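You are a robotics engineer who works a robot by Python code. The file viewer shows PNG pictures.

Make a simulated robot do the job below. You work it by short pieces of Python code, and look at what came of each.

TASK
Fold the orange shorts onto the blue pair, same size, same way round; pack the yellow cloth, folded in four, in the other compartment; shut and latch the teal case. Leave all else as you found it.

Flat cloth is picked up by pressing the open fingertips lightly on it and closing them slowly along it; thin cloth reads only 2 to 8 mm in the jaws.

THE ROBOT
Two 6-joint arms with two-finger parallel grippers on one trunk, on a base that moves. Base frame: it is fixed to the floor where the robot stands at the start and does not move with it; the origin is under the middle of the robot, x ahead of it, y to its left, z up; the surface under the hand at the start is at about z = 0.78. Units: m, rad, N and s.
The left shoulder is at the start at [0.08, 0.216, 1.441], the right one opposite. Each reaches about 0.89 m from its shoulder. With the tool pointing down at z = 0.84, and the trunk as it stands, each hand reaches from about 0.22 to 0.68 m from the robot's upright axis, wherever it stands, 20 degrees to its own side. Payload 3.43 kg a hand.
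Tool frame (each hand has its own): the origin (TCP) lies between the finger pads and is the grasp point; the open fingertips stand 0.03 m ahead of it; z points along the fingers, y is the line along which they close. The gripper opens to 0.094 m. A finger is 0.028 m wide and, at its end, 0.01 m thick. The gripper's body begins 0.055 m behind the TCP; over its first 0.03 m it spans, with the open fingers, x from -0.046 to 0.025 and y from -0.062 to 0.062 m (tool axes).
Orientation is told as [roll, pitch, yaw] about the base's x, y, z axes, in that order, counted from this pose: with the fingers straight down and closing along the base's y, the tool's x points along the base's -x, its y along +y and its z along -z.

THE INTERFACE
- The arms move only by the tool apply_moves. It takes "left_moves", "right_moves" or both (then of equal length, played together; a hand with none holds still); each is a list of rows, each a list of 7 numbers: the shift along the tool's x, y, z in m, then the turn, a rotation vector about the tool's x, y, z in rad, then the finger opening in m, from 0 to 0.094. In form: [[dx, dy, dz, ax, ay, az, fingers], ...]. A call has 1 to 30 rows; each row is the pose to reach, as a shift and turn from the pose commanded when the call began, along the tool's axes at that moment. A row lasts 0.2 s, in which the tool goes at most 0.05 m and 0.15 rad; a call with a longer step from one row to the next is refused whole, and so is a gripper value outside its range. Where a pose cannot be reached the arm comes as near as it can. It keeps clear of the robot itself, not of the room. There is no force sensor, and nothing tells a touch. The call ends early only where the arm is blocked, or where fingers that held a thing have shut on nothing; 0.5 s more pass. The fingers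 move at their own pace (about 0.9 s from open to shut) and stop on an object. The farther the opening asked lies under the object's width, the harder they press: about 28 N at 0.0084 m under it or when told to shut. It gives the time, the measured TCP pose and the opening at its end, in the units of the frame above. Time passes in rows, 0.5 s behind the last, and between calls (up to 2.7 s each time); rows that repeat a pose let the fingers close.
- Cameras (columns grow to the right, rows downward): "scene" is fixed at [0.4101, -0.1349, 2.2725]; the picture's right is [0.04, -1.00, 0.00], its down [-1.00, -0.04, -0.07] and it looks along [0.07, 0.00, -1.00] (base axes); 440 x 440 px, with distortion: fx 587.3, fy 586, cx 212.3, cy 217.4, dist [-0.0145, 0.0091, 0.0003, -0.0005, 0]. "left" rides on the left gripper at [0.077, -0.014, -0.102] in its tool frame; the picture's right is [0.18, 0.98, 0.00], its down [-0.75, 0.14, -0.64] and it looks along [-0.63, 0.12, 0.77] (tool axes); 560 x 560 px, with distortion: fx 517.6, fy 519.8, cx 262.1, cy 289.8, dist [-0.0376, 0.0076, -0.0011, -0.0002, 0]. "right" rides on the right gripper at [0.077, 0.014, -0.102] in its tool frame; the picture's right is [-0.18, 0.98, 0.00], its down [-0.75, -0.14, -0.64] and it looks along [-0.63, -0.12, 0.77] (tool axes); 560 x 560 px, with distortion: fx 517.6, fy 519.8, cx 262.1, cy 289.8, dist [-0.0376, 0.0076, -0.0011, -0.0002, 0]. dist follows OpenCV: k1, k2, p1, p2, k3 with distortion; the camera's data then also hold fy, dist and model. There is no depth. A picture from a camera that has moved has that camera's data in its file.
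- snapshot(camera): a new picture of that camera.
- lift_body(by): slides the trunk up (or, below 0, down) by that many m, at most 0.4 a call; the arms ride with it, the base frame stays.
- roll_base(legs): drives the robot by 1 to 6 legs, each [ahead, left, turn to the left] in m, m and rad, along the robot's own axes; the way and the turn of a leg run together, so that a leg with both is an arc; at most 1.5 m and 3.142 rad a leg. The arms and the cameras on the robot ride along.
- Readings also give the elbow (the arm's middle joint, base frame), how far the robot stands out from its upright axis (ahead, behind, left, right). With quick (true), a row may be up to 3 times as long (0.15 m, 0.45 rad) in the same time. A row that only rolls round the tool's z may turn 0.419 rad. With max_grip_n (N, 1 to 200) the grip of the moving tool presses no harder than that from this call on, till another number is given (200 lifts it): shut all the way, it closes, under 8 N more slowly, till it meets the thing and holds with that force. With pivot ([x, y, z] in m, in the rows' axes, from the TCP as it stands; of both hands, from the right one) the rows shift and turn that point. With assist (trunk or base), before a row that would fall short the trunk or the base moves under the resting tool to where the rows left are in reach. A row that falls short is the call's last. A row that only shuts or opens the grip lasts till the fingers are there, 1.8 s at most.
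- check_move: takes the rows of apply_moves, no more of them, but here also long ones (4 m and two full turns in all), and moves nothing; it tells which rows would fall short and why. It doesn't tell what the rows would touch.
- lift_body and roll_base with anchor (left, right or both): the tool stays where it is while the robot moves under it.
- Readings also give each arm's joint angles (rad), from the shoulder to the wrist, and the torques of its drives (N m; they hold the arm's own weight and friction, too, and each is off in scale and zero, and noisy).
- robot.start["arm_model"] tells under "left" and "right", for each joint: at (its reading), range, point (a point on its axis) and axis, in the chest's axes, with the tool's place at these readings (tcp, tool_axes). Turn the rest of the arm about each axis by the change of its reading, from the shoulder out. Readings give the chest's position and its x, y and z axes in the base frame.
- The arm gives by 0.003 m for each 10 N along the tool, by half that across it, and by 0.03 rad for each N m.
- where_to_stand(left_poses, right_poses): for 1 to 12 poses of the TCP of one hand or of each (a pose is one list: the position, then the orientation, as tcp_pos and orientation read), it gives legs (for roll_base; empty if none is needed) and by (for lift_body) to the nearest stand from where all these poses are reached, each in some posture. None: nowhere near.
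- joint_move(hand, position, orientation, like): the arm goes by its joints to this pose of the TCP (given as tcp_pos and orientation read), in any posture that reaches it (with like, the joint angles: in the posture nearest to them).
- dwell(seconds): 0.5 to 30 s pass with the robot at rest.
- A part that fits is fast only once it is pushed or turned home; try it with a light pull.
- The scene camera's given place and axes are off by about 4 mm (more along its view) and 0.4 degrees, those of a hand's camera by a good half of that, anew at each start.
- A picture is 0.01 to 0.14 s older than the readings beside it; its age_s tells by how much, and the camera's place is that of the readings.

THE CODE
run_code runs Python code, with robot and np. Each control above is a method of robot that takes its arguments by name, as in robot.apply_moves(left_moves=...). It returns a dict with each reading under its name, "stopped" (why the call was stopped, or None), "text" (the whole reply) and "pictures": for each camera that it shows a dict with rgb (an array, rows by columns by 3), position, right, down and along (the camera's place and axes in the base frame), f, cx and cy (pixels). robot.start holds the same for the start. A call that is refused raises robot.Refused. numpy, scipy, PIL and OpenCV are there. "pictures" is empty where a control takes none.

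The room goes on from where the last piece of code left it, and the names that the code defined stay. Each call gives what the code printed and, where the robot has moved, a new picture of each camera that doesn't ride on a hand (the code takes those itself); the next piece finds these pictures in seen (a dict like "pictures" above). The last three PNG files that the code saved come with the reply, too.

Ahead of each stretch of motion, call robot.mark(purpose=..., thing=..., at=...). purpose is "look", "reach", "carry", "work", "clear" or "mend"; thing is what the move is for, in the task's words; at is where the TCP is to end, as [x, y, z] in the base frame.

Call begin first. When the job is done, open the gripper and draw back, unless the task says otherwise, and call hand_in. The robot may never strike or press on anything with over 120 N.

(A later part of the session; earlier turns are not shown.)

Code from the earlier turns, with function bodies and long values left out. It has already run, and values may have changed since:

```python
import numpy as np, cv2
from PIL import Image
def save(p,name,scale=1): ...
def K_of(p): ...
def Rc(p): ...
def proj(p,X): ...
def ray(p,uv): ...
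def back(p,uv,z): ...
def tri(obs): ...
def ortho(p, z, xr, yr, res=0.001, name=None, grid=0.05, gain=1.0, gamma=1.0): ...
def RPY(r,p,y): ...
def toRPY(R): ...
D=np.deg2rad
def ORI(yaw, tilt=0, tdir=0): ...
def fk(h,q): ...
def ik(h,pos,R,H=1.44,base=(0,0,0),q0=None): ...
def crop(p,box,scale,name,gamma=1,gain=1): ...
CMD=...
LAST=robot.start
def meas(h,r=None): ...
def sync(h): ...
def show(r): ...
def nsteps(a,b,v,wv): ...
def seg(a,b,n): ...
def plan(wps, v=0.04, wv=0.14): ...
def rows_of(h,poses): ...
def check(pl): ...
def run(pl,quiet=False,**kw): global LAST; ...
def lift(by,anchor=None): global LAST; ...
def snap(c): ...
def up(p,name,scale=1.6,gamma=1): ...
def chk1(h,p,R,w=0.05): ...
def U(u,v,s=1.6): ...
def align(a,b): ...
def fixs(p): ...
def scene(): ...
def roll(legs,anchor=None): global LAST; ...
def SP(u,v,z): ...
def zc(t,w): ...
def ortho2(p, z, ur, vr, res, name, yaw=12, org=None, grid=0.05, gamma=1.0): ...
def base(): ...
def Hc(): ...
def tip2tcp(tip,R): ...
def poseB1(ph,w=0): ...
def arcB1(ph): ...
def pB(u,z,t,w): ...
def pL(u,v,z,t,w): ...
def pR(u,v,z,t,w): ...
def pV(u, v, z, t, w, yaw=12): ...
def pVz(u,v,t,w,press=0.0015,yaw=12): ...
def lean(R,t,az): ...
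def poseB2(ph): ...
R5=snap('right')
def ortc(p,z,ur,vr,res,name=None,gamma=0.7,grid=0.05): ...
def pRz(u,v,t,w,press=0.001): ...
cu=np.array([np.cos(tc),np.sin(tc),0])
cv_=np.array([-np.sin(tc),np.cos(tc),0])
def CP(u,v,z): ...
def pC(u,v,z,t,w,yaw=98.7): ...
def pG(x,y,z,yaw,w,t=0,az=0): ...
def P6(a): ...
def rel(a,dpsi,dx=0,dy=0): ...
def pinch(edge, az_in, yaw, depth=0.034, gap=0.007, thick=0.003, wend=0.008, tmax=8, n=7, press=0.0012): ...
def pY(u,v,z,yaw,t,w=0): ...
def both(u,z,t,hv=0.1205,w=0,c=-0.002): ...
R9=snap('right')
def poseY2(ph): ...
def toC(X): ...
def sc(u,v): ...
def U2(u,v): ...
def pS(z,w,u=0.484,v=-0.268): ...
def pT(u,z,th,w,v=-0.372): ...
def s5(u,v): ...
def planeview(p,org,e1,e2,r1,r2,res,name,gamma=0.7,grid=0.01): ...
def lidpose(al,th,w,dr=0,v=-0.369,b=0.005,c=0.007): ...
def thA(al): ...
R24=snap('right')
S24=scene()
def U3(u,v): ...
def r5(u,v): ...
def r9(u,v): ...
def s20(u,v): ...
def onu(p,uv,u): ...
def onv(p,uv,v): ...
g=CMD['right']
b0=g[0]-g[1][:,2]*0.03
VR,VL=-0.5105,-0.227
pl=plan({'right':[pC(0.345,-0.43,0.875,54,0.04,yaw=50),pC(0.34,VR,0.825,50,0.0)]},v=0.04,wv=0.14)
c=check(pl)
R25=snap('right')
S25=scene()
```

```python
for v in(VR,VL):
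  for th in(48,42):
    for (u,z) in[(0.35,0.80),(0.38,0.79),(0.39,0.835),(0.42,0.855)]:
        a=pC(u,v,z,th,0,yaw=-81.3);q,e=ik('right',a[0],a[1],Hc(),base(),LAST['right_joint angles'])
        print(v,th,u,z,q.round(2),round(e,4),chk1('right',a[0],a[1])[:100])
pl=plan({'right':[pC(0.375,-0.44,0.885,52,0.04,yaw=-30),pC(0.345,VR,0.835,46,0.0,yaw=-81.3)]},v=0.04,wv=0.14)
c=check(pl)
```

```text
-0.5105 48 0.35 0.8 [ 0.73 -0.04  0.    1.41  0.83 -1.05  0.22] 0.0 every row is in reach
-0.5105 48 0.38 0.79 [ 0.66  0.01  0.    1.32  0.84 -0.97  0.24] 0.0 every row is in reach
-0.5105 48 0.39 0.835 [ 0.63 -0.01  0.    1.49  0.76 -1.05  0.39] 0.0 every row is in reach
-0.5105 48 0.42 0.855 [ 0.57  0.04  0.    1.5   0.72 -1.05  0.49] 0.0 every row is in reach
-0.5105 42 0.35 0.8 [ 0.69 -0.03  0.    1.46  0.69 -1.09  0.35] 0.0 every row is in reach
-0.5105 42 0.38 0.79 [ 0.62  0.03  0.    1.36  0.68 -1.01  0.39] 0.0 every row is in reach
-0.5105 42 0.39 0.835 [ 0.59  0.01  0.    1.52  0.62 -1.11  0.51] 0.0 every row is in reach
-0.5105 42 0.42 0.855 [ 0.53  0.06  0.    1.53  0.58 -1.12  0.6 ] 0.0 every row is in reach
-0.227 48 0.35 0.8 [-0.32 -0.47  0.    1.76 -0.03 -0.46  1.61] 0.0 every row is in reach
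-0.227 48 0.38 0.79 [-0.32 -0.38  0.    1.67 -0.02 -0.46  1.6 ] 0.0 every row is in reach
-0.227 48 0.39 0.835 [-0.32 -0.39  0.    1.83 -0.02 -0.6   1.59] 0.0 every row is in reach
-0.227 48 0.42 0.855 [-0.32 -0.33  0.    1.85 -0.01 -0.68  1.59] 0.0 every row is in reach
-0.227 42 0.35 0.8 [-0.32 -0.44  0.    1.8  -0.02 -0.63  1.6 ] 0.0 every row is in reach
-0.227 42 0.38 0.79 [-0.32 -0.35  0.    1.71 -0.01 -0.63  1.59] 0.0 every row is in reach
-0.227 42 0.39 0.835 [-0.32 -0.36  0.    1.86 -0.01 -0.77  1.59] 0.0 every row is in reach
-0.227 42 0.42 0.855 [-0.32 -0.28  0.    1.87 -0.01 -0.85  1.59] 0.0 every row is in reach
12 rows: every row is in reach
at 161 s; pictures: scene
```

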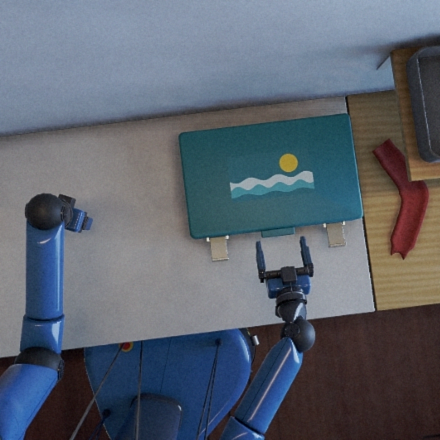

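```python
pl=plan({'right':[pC(0.372,-0.44,0.885,52,0.03,yaw=-30),pC(0.342,VR,0.83,48,0.0,yaw=-81.3)]},v=0.04,wv=0.14)
c=check(pl)
if 'every row' in c['text']:
    robot.mark(purpose='reach',thing='teal case latch',at=list(pC(0.379,VR,0.79,48,0)[0]))
    run(pl)
R25=snap('right');S25=scene()
up(R25,'r.png',2,gamma=0.7)
crop(S25,(160,90,400,320),4.5,'o2.png',0.7)
```

```text
12 rows: every row is in reach
t 163.8 stopped None chest [0.0002, -0.0, 1.4199]
  left [0.4894 0.1892 0.8998] [  0.    0.  -14.4] w 0.0707 err mm [-0.1  0.2  0. ] rot [0. 0. 0.] 
     q [0.126, 0.065, 0.0, 1.761, 0.0, -1.826, -0.22] tq [0.19, 9.45, -0.22, 7.31, 0.0, 0.14, -0.05]
  right [ 0.3929 -0.4567  0.8508] [ 48.    0.1 -81.4] w 0.0419 err mm [-0.3 -0.4  0.7] rot [ 0.1  0.  -0.1] 
     q [0.757, -0.077, 0.0, 1.552, 0.801, -1.133, 0.283] tq [-0.12, 11.38, 0.86, 8.73, 1.04, 0.03, -0.15]
at 164 s; pictures: scene, r.png, o2.png
```

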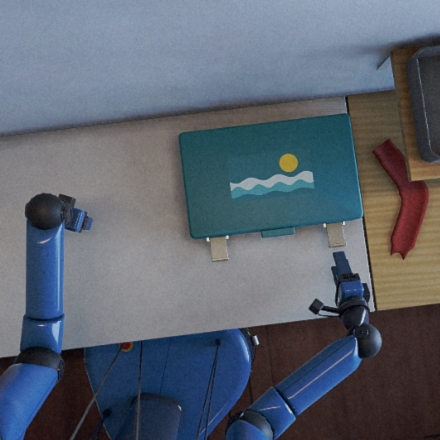

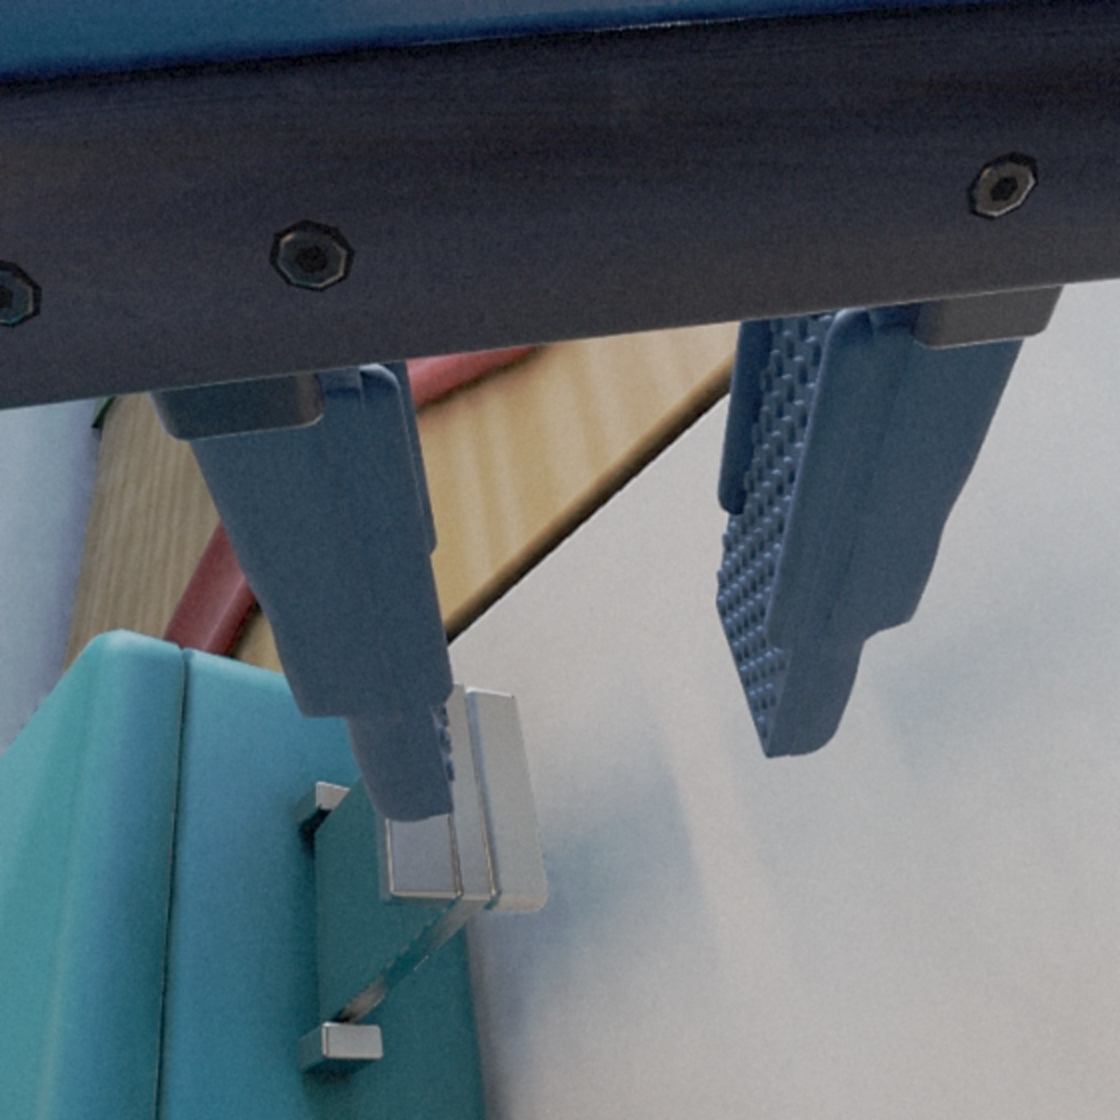

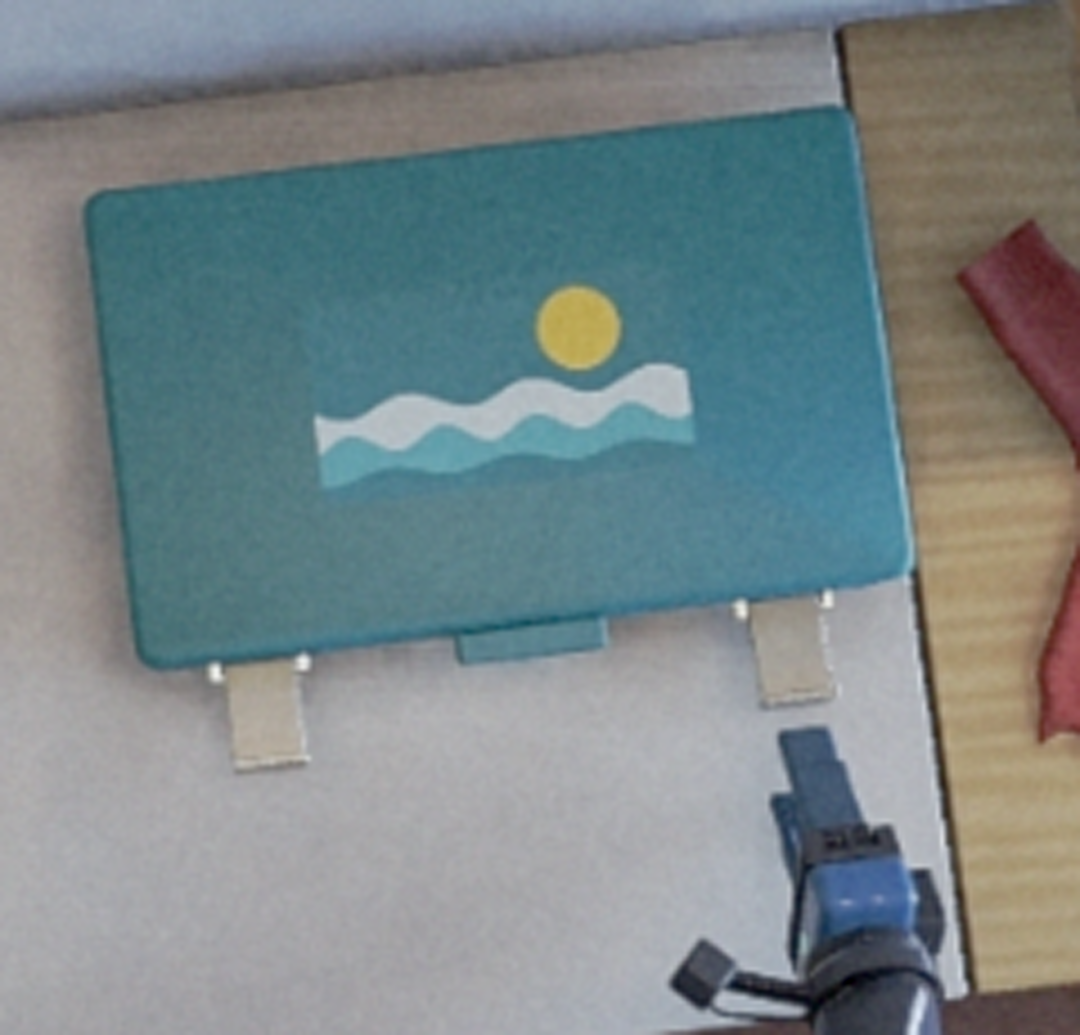

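```python
print(robot.snapshot(camera='right').get('right_gripper_width'))
for nm,a in[('hook top',(392,897)),('plate end top',(460,897)),('plate end bottom',(490,897)),('lip bottom outer',(546,902)),('lip bottom inner',(530,912)),('plate root top',(332,1019)),('plate root bottom',(355,1020))]:
    print(nm,onv(R25,U2(*a),-0.4905).round(4))
for nm,a in[('block front top',(325,1058)),('block front bottom',(381,1058)),('block wall top',(302,1070))]:
    print(nm,onv(R25,U2(*a),-0.484).round(4))
print('seam',onu(R25,U2(170,880),0.433),'lid top edge',onu(R25,U2(55,880),0.437))
for nm,a in[('lip bottom far',(514,695))]: print(nm,onv(R25,U2(*a),-0.5305).round(4))
ortc(S25,0.82,(0.33,0.47),(-0.56,-0.46),0.00015,'o1.png',grid=0.01)
```

```text
None
hook top [ 0.3649 -0.4905  0.8519]
plate end top [ 0.3621 -0.4905  0.8427]
plate end bottom [ 0.3609 -0.4905  0.8384]
lip bottom outer [ 0.3599 -0.4905  0.829 ]
lip bottom inner [ 0.3636 -0.4905  0.829 ]
plate root top [ 0.41   -0.4905  0.8339]
plate root bottom [ 0.4098 -0.4905  0.8296]
block front top [ 0.4088 -0.484   0.8361]
block front bottom [ 0.408  -0.484   0.8261]
block wall top [ 0.415  -0.484   0.8367]
seam [ 0.433  -0.5217  0.853 ] lid top edge [ 0.437  -0.5207  0.872 ]
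lip bottom far [ 0.3655 -0.5305  0.8233]
at 166 s; pictures: o1.png
```

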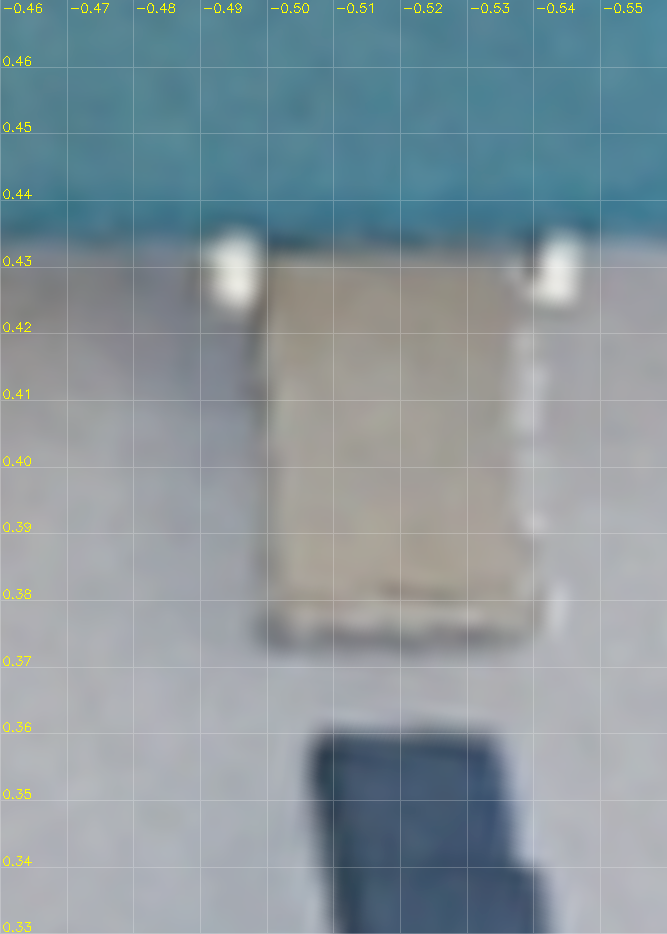

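```python
print('block wall top',onu(R25,U2(302,1070),0.4335).round(4))
for v in(-0.496,-0.498):
  for nm,a in[('hook top',(392,897)),('plate end top',(460,897)),('plate end bottom',(490,897)),('lip bottom outer',(546,902)),('plate root top',(332,1019)),('plate root bottom',(355,1020))]:
    print(v,nm,onv(R25,U2(*a),v).round(4))
  print('far',onv(R25,U2(514,695),v-0.04).round(4))
```

```text
block wall top [ 0.4335 -0.4897  0.826 ]
-0.496 hook top [ 0.3759 -0.496   0.8442]
-0.496 plate end top [ 0.3728 -0.496   0.8341]
-0.496 plate end bottom [ 0.3715 -0.496   0.8294]
-0.496 lip bottom outer [ 0.3704 -0.496   0.819 ]
-0.496 plate root top [ 0.4254 -0.496   0.8244]
-0.496 plate root bottom [ 0.4252 -0.496   0.8197]
far [ 0.372  -0.536   0.8172]
-0.498 hook top [ 0.3799 -0.498   0.8414]
-0.498 plate end top [ 0.3767 -0.498   0.831 ]
-0.498 plate end bottom [ 0.3753 -0.498   0.8262]
-0.498 lip bottom outer [ 0.3742 -0.498   0.8154]
-0.498 plate root top [ 0.431 -0.498  0.821]
-0.498 plate root bottom [ 0.4308 -0.498   0.8161]
far [ 0.3743 -0.538   0.8149]
at 166 s; pictures: none, as the robot has not moved
```

```python
VR=-0.5175;VL=-0.2255
def lp(pu,v,ph,s,off,th=48):
    C=np.array([pu,0.819])+s*np.array([-np.cos(D(ph)),np.sin(D(ph))])+off*np.array([-np.sin(D(ph)),-np.cos(D(ph))])
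    return pC(C[0],v,C[1]-0.0078,th,0,yaw=-81.3)
def latch_up(pu,v):
    return [pC(pu-0.072,v,0.799,48,0,yaw=-81.3),pC(pu-0.0485,v,0.794,48,0,yaw=-81.3),lp(pu,v,25,0.046,0.016),lp(pu,v,45,0.044,0.012),lp(pu,v,60,0.043,0.010),lp(pu,v,74,0.042,0.0085)]
pl=plan({'right':[pC(0.343,VR,0.826,48,0,yaw=-81.3)+(2,)]+latch_up(0.4295,VR)},v=0.013)
c=check(pl)
if 'every row' in c['text']:
    robot.mark(purpose='work',thing='teal case latch',at=list(lp(0.4295,VR,90,0.041,0.0075)[0]))
    run(pl,max_grip_n=40)
R26=snap('right');S26=scene()
up(R26,'r.png',2,gamma=0.7)
crop(S26,(160,90,400,320),4.5,'o2.png',0.7)
```

```text
14 rows: every row is in reach
t 168.8 stopped None chest [0.0006, -0.0001, 1.4199]
  left [0.4896 0.1893 0.8997] [  0.    0.  -14.4] w 0.0707 err mm [ 0.1  0.3 -0.1] rot [0. 0. 0.] 
     q [0.126, 0.065, 0.0, 1.761, 0.0, -1.826, -0.22] tq [0.3, 9.42, -0.2, 7.26, 0.02, 0.12, -0.03]
  right [ 0.4613 -0.4531  0.87  ] [ 47.8   0.  -81.5] w 0.0 err mm [ 0.  -0.2  0.7] rot [-0.   0.2 -0.2] 
     q [0.6, 0.033, 0.0, 1.492, 0.731, -1.063, 0.45] tq [-0.2, 15.66, 1.32, 9.33, 1.12, 0.46, -0.11]
at 169 s; pictures: scene, r.png, o2.png
```

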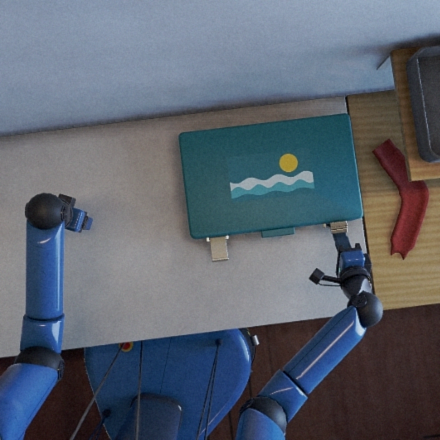

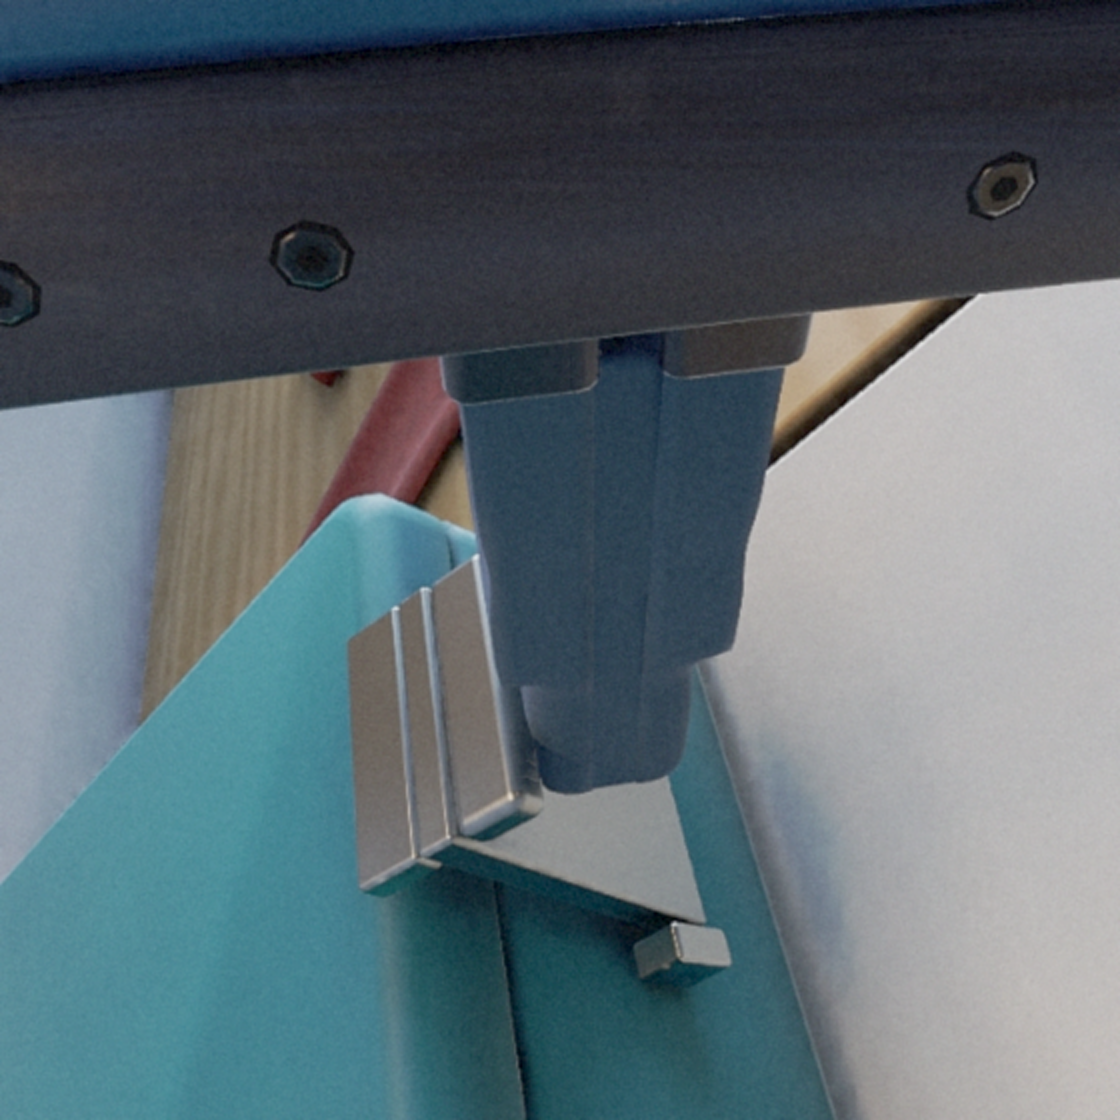

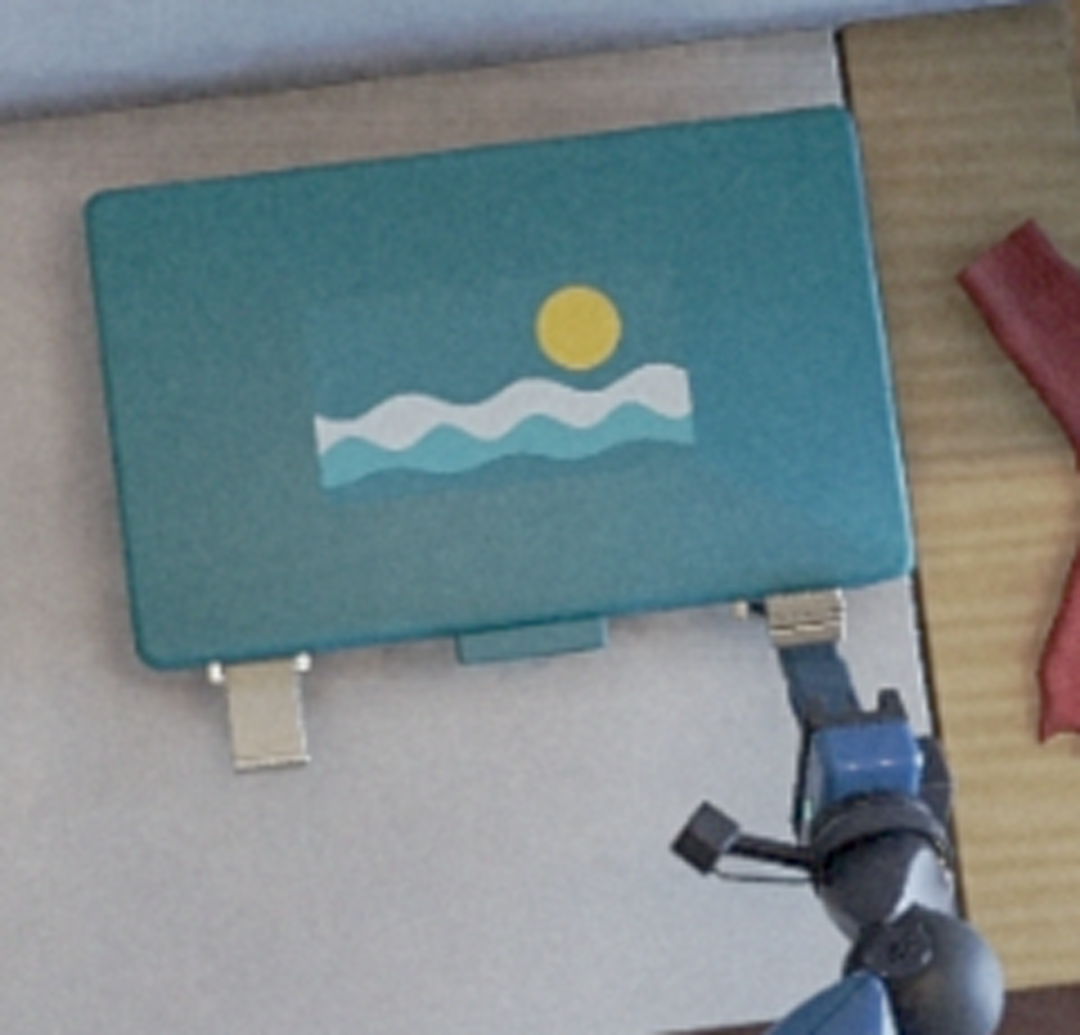

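```python
pl=plan({'right':[lp(0.4295,VR,82,0.041,0.008),lp(0.4295,VR,90,0.040,0.007),lp(0.4295,VR,90,0.040,0.005),lp(0.4295,VR,90,0.040,0.005)]},v=0.004)
run(pl)
R27=snap('right');S27=scene()
up(R27,'r.png',2,gamma=0.7)
crop(S27,(160,90,400,320),4.5,'o2.png',0.7)
```

```text
t 170.1 stopped None chest [-0.0017, -0.0006, 1.42]
  left [0.4883 0.1885 0.9005] [  0.   -0.1 -14.4] w 0.0707 err mm [-1.2 -0.5  0.7] rot [-0.  -0.1 -0. ] 
     q [0.126, 0.065, 0.0, 1.761, 0.0, -1.826, -0.22] tq [0.15, 9.38, -0.23, 7.35, 0.0, 0.14, -0.05]
  right [ 0.4719 -0.452   0.8719] [ 47.8   0.  -81.5] w 0.0 err mm [-4.  -1.3  0.6] rot [-0.   0.2 -0.2] 
     q [0.574, 0.056, 0.0, 1.473, 0.717, -1.045, 0.478] tq [-2.61, 17.44, 1.35, 9.8, 1.73, 0.71, -0.08]
at 170 s; pictures: scene, r.png, o2.png
```

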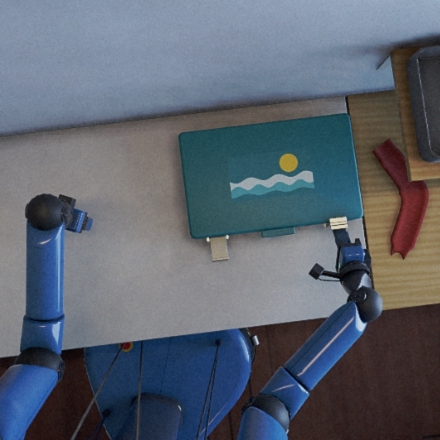

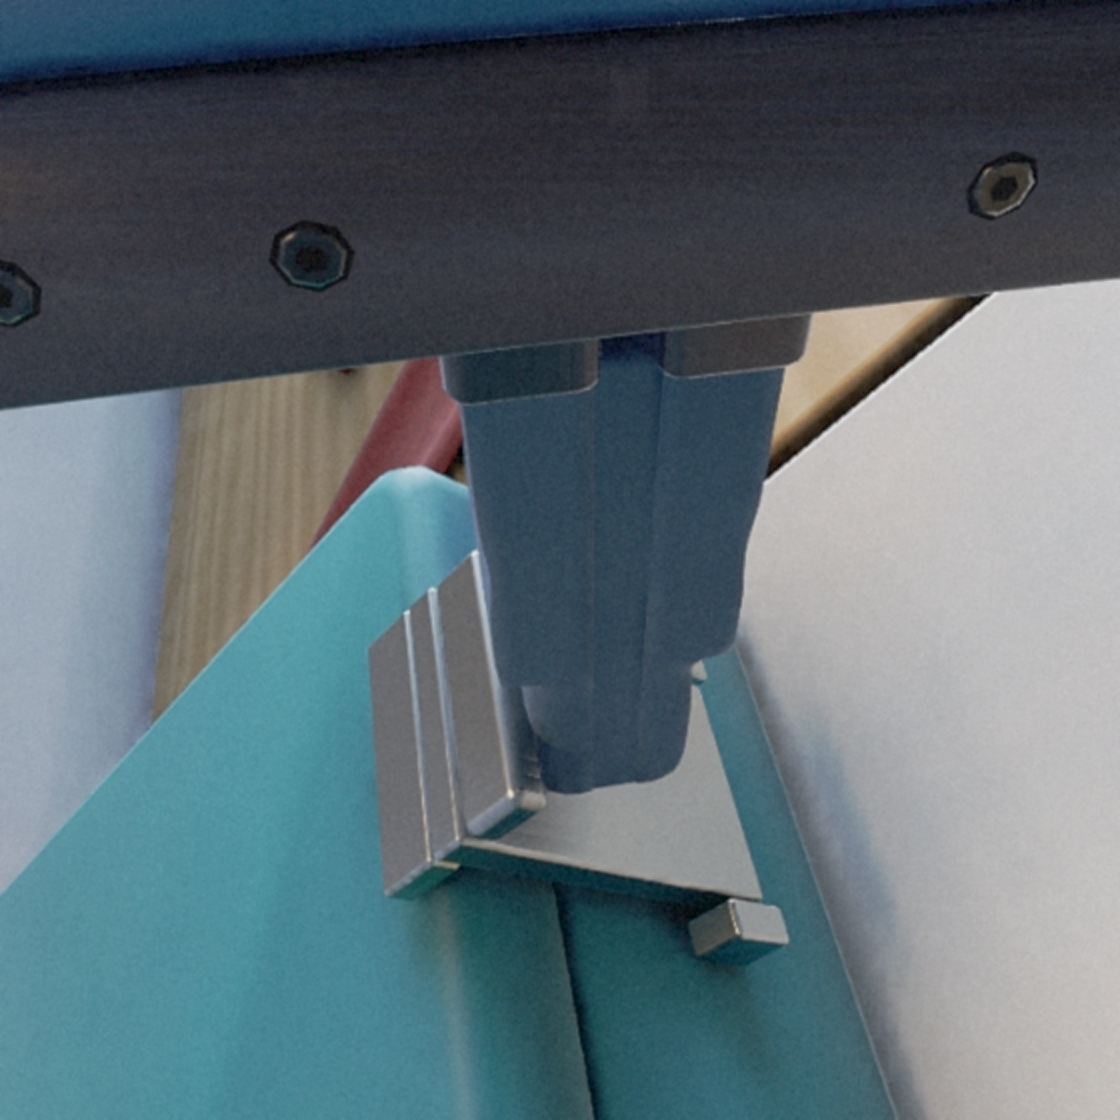

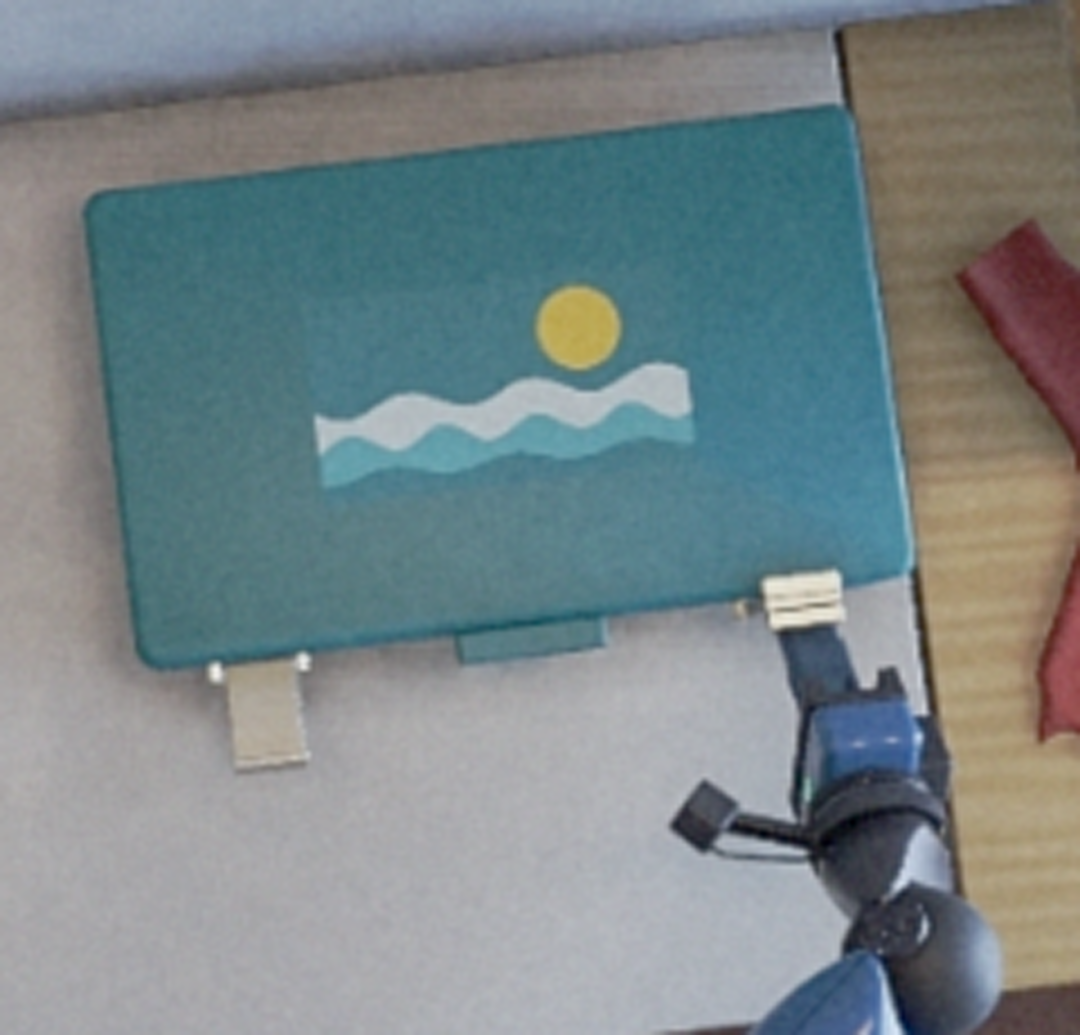

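```python
R28=snap('right'); up(R28,'o1.png',2,0.7)
S=scene(); crop(S,(160,90,400,320),4.5,'o2.png',0.7)
print(meas('right'), CMD['right'])
```

```text
(array([ 0.4719, -0.452 ,  0.8719]), array([[-0.1482,  0.6645,  0.7324],
       [ 0.989 ,  0.0996,  0.1098],
       [ 0.    ,  0.7406, -0.6719]]), 0.0) [array([ 0.4759, -0.4507,  0.8713]), array([[-0.1513,  0.6614,  0.7346],
       [ 0.9885,  0.1012,  0.1124],
       [-0.    ,  0.7431, -0.6691]]), 0.0]
at 170 s; pictures: o1.png, o2.png
```

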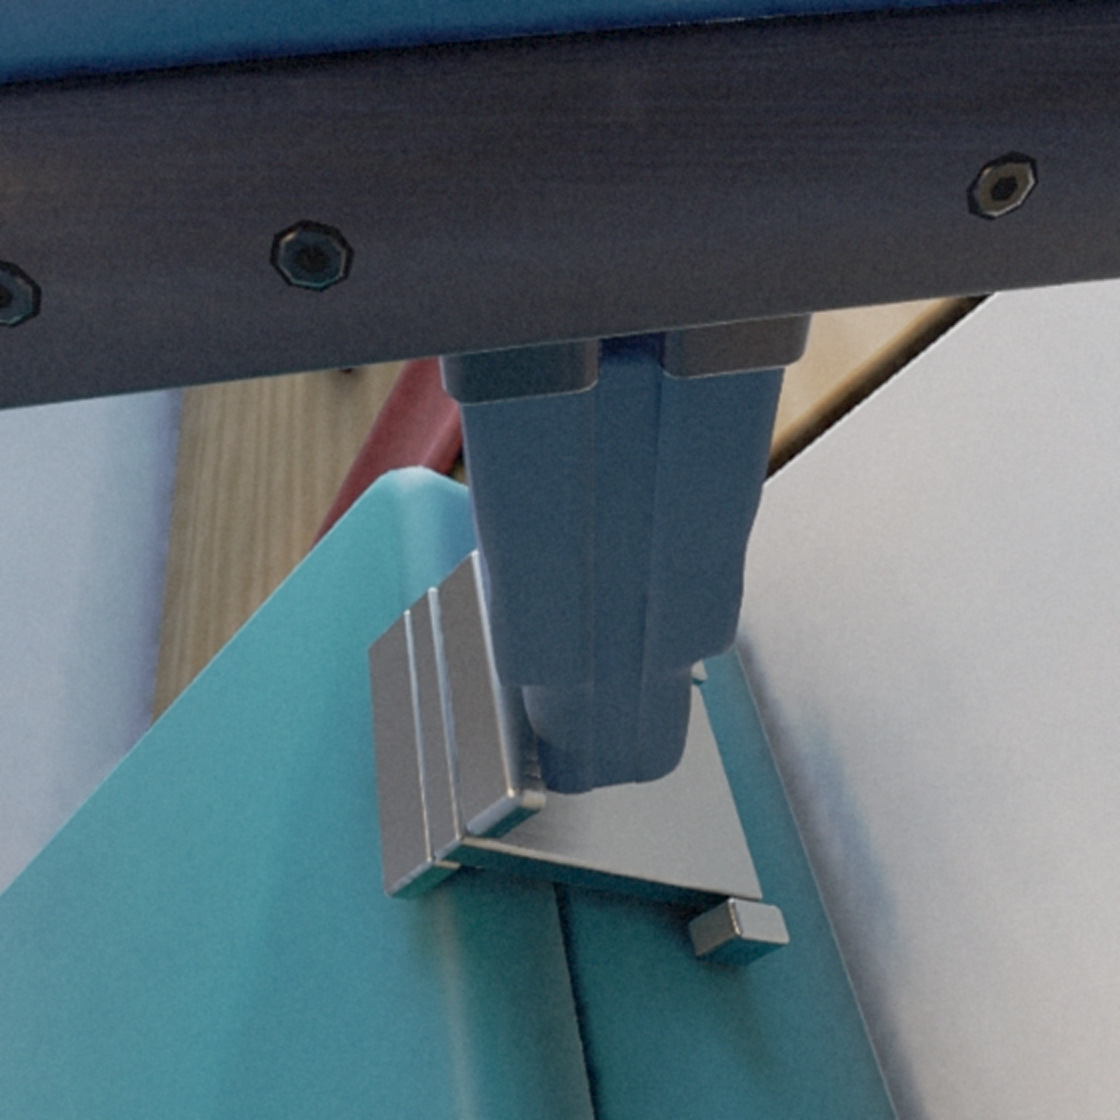

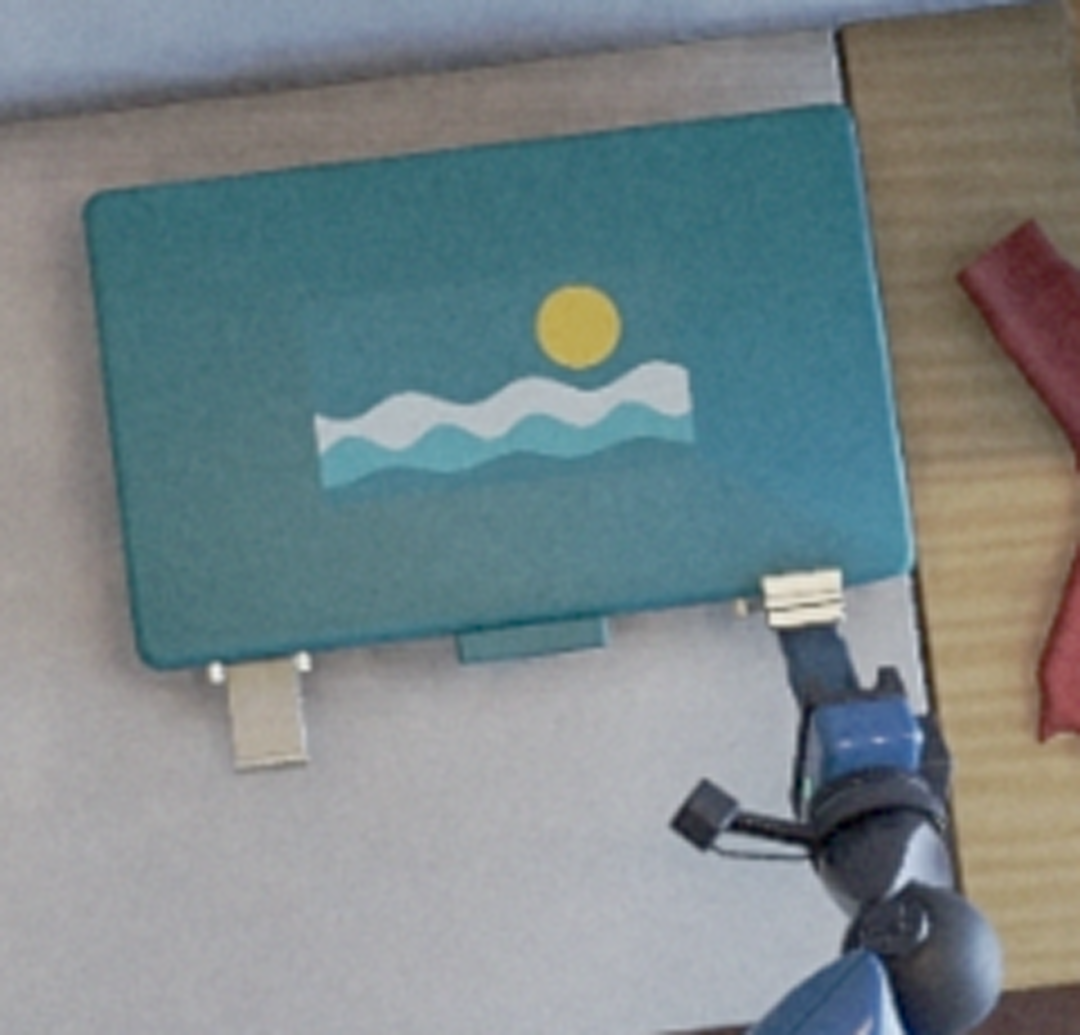

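```python
for vv in (-0.4975,-0.4995,-0.4955):
    print(vv)
    P={}
    for n,q in dict(top_out=(466,838),root_out=(760,897),top_in=(460,866),root_in=(720,905),hook_tip=(388,895),hook_tip_b=(405,897),hook_root=(432,861),lip_top=(513,795),lip_bot=(543,797),lip_b2=(497,838)).items():
        P[n]=onv(R28,U2(*q),vv);print('  ',n,P[n])
    d=P['top_out']-P['root_out'];print('  angle',np.degrees(np.arctan2(d[2],-d[0])))
im=up(R28,None,4,0.7);Image.fromarray(im[1300:2100,650:1750]).save('o1.png')
```

```text
-0.4975
   top_out [ 0.4256 -0.4975  0.8746]
   root_out [ 0.4262 -0.4975  0.8166]
   top_in [ 0.4324 -0.4975  0.8705]
   root_in [ 0.4307 -0.4975  0.8213]
   hook_tip [ 0.4429 -0.4975  0.8745]
   hook_tip_b [ 0.4427 -0.4975  0.8719]
   hook_root [ 0.4324 -0.4975  0.8749]
   lip_top [ 0.4145 -0.4975  0.8761]
   lip_bot [ 0.4135 -0.4975  0.8723]
   lip_b2 [ 0.4242 -0.4975  0.8709]
  angle 89.37017408116013
-0.4995
   top_out [ 0.4289 -0.4995  0.8719]
   root_out [ 0.4296 -0.4995  0.8118]
   top_in [ 0.436  -0.4995  0.8676]
   root_in [ 0.4342 -0.4995  0.8167]
   hook_tip [ 0.4468 -0.4995  0.8718]
   hook_tip_b [ 0.4467 -0.4995  0.8691]
   hook_root [ 0.436  -0.4995  0.8722]
   lip_top [ 0.4174 -0.4995  0.8734]
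   lip_bot [ 0.4164 -0.4995  0.8695]
   lip_b2 [ 0.4275 -0.4995  0.868 ]
  angle 89.37017408116013
-0.4955
   top_out [ 0.4223 -0.4955  0.8774]
   root_out [ 0.4229 -0.4955  0.8215]
   top_in [ 0.4288 -0.4955  0.8734]
   root_in [ 0.4272 -0.4955  0.826 ]
   hook_tip [ 0.4389 -0.4955  0.8773]
   hook_tip_b [ 0.4388 -0.4955  0.8748]
   hook_root [ 0.4288 -0.4955  0.8777]
   lip_top [ 0.4116 -0.4955  0.8788]
   lip_bot [ 0.4106 -0.4955  0.8751]
   lip_b2 [ 0.421  -0.4955  0.8738]
  angle 89.37017408116013
at 170 s; pictures: o1.png
```

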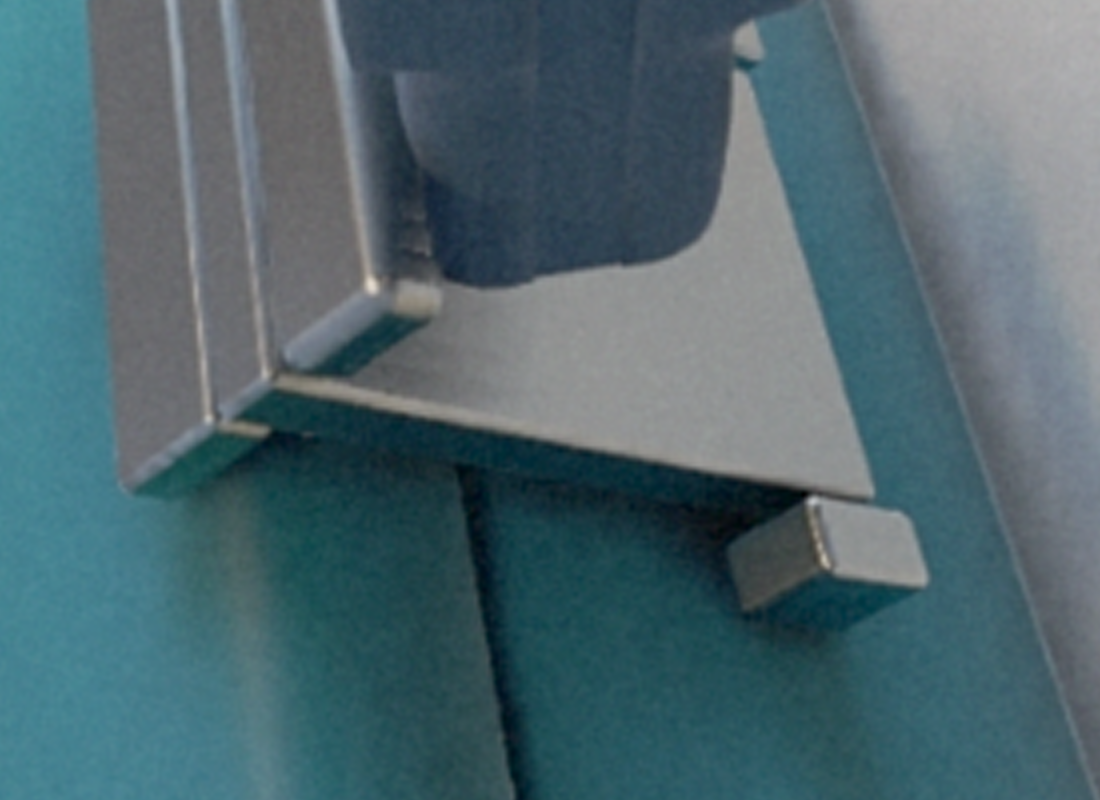

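```python
Y=-81.3
w1=[pC(0.395,VR+0.005,0.850,48,0,yaw=Y),pC(0.378,VR+0.05,0.852,48,0,yaw=Y),pC(0.372,-0.33,0.852,48,0,yaw=Y),pC(0.352,VL-0.03,0.842,48,0,yaw=Y),pC(0.345,VL,0.822,48,0,yaw=Y)]
pl=plan({'right':w1},v=0.035);check(pl)
print(VL)
print([np.round(toC(x[0]),3) for x in latch_up(0.4275,VL)])
```

```text
12 rows: every row is in reach
-0.2255
[array([[ 0.333, -0.226,  0.819]]), array([[ 0.357, -0.226,  0.814]]), array([[ 0.357, -0.226,  0.836]]), array([[ 0.366, -0.226,  0.854]]), array([[ 0.375, -0.226,  0.864]]), array([[ 0.385, -0.226,  0.869]])]
at 170 s; pictures: scene
```

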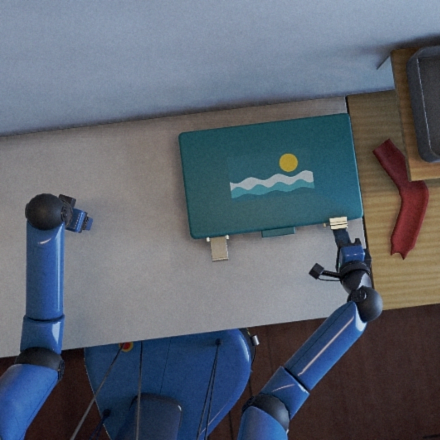

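```python
robot.mark(purpose='reach',thing='left latch of the teal case',at=[float(x) for x in w1[-1][0]])
r=run(pl)
R29=snap('right'); up(R29,'o1.png',2,0.7)
S=scene(); crop(S,(160,90,400,320),4.5,'o2.png',0.7)
```

```text
t 173.1 stopped None chest [0.0002, -0.0002, 1.4199]
  left [0.4894 0.1891 0.8999] [  0.    0.  -14.4] w 0.0707 err mm [-0.1  0.1  0.1] rot [0. 0. 0.] 
     q [0.126, 0.065, 0.0, 1.761, 0.0, -1.826, -0.22] tq [0.16, 9.27, -0.33, 7.26, -0.01, 0.15, -0.04]
  right [ 0.3526 -0.1748  0.843 ] [ 47.9   0.  -81.5] w 0.0 err mm [-0.5 -0.7  0.9] rot [-0.   0.1 -0.2] 
     q [-0.335, -0.506, 0.0, 1.859, -0.049, -0.518, 1.634] tq [0.41, 0.42, 1.03, 9.53, 0.37, 0.98, -0.19]
at 173 s; pictures: scene, o1.png, o2.png
```

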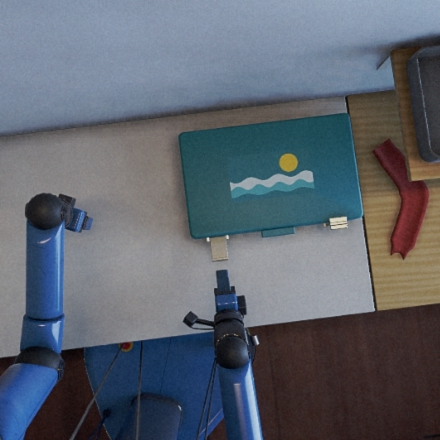

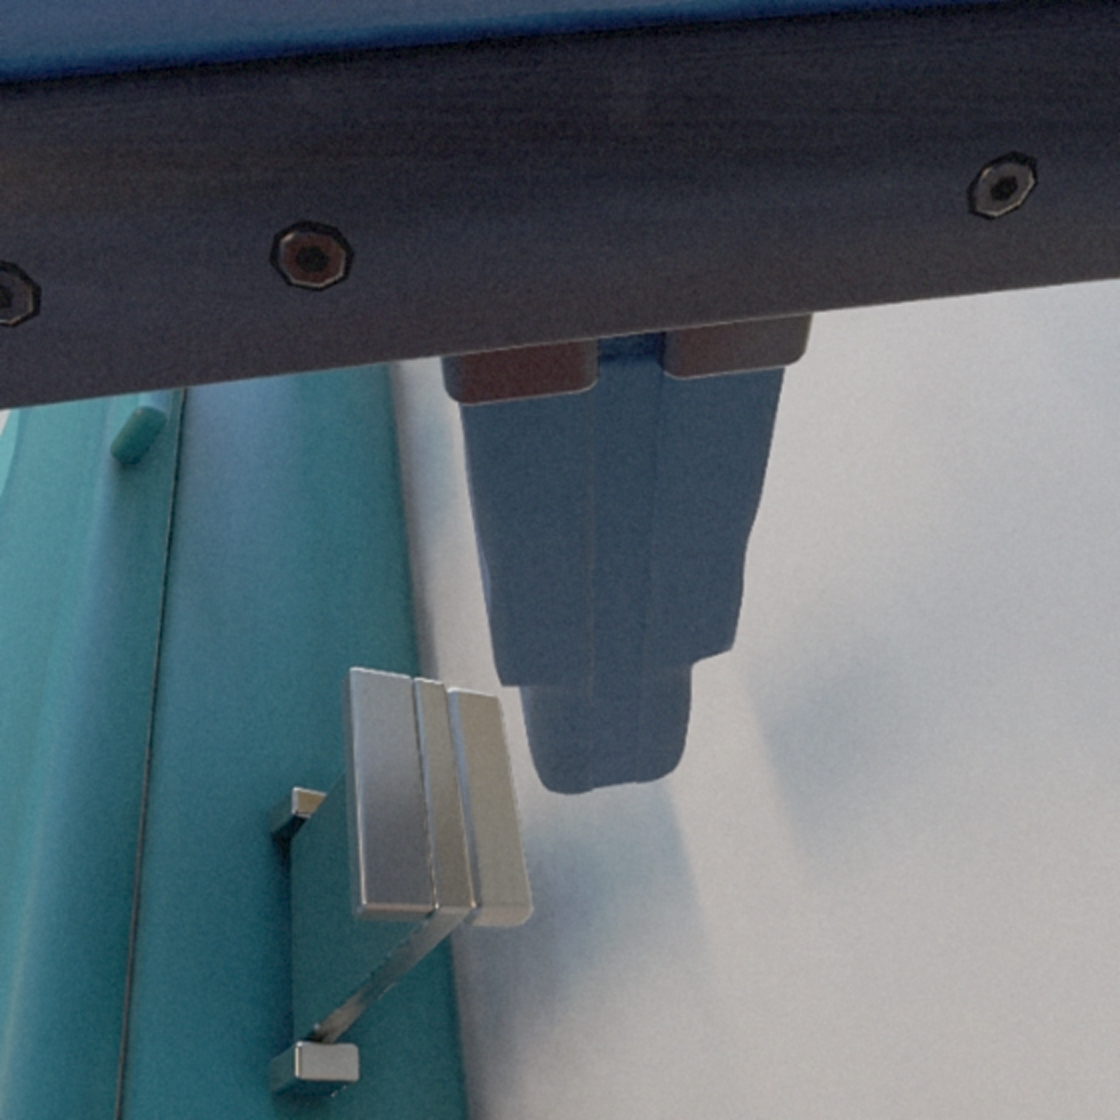

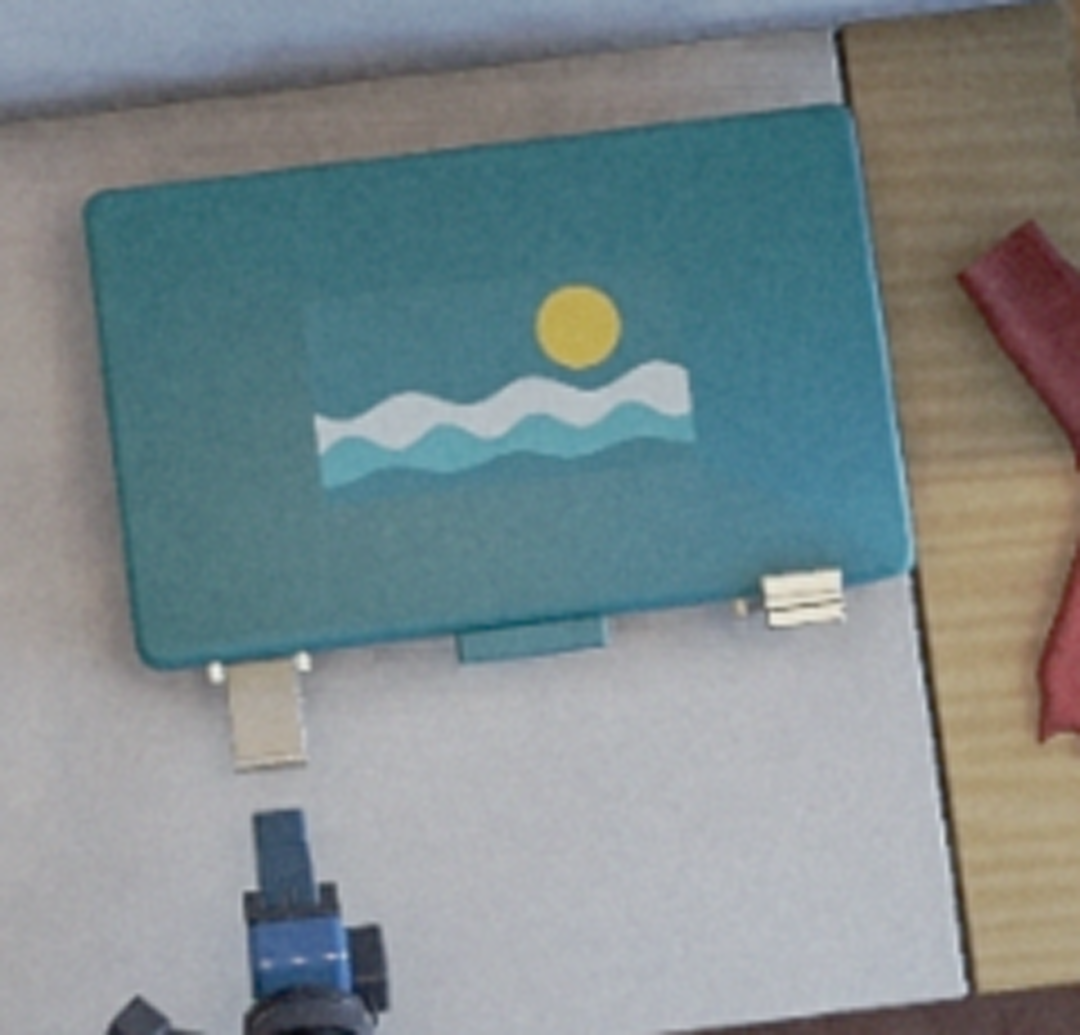

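```python
vv=VL+0.02
for n,q in dict(lip_bot=(530,918),plate_end_lo=(472,908),plate_end_hi=(436,908),hook_top=(362,905),root_hi=(298,1040),root_lo=(325,1042)).items():
    print(n,onv(R29,U2(*q),vv))
print('far side')
for n,q in dict(lip_bot=(498,697),hook_top=(352,668)).items():
    print(n,onv(R29,U2(*q),VL-0.02))
pu=0.4275
w2=latch_up(pu,VL)
pl=plan({'right':w2},v=0.013);check(pl)
```

```text
lip_bot [ 0.3674 -0.2055  0.8205]
plate_end_lo [ 0.3669 -0.2055  0.8315]
plate_end_hi [ 0.3684 -0.2055  0.8366]
hook_top [ 0.3704 -0.2055  0.8471]
root_hi [ 0.4219 -0.2055  0.8272]
root_lo [ 0.4223 -0.2055  0.8218]
far side
lip_bot [ 0.3696 -0.2455  0.8182]
hook_top [ 0.3731 -0.2455  0.8451]
11 rows: every row is in reach
at 173 s; pictures: scene
```

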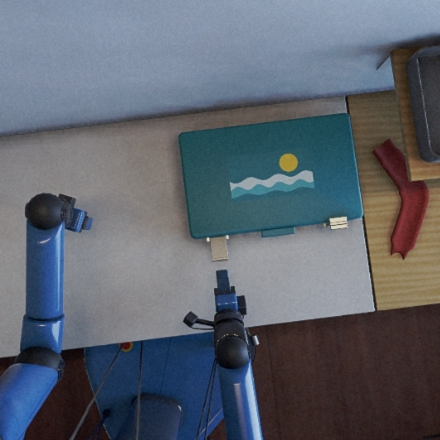

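```python
robot.mark(purpose='work',thing='left latch of the teal case',at=[float(x) for x in w2[-1][0]])
r=run(pl)
R30=snap('right'); up(R30,'o1.png',2,0.7)
S=scene(); crop(S,(160,90,400,320),4.5,'o2.png',0.7)
```

```text
t 175.7 stopped None chest [0.0007, -0.0, 1.4199]
  left [0.4897 0.1893 0.8997] [  0.    0.  -14.4] w 0.0707 err mm [ 0.2  0.3 -0.1] rot [0. 0. 0.] 
     q [0.126, 0.065, 0.0, 1.761, 0.0, -1.826, -0.22] tq [0.17, 9.32, -0.3, 7.29, -0.01, 0.11, -0.04]
  right [ 0.415  -0.1644  0.8699] [ 47.8   0.  -81.5] w 0.0 err mm [-0.1  0.2  0.6] rot [-0.   0.2 -0.2] 
     q [-0.33, -0.356, 0.0, 1.855, -0.03, -0.665, 1.611] tq [-0.6, 5.26, 1.08, 9.85, 0.23, 1.24, -0.16]
at 176 s; pictures: scene, o1.png, o2.png
```

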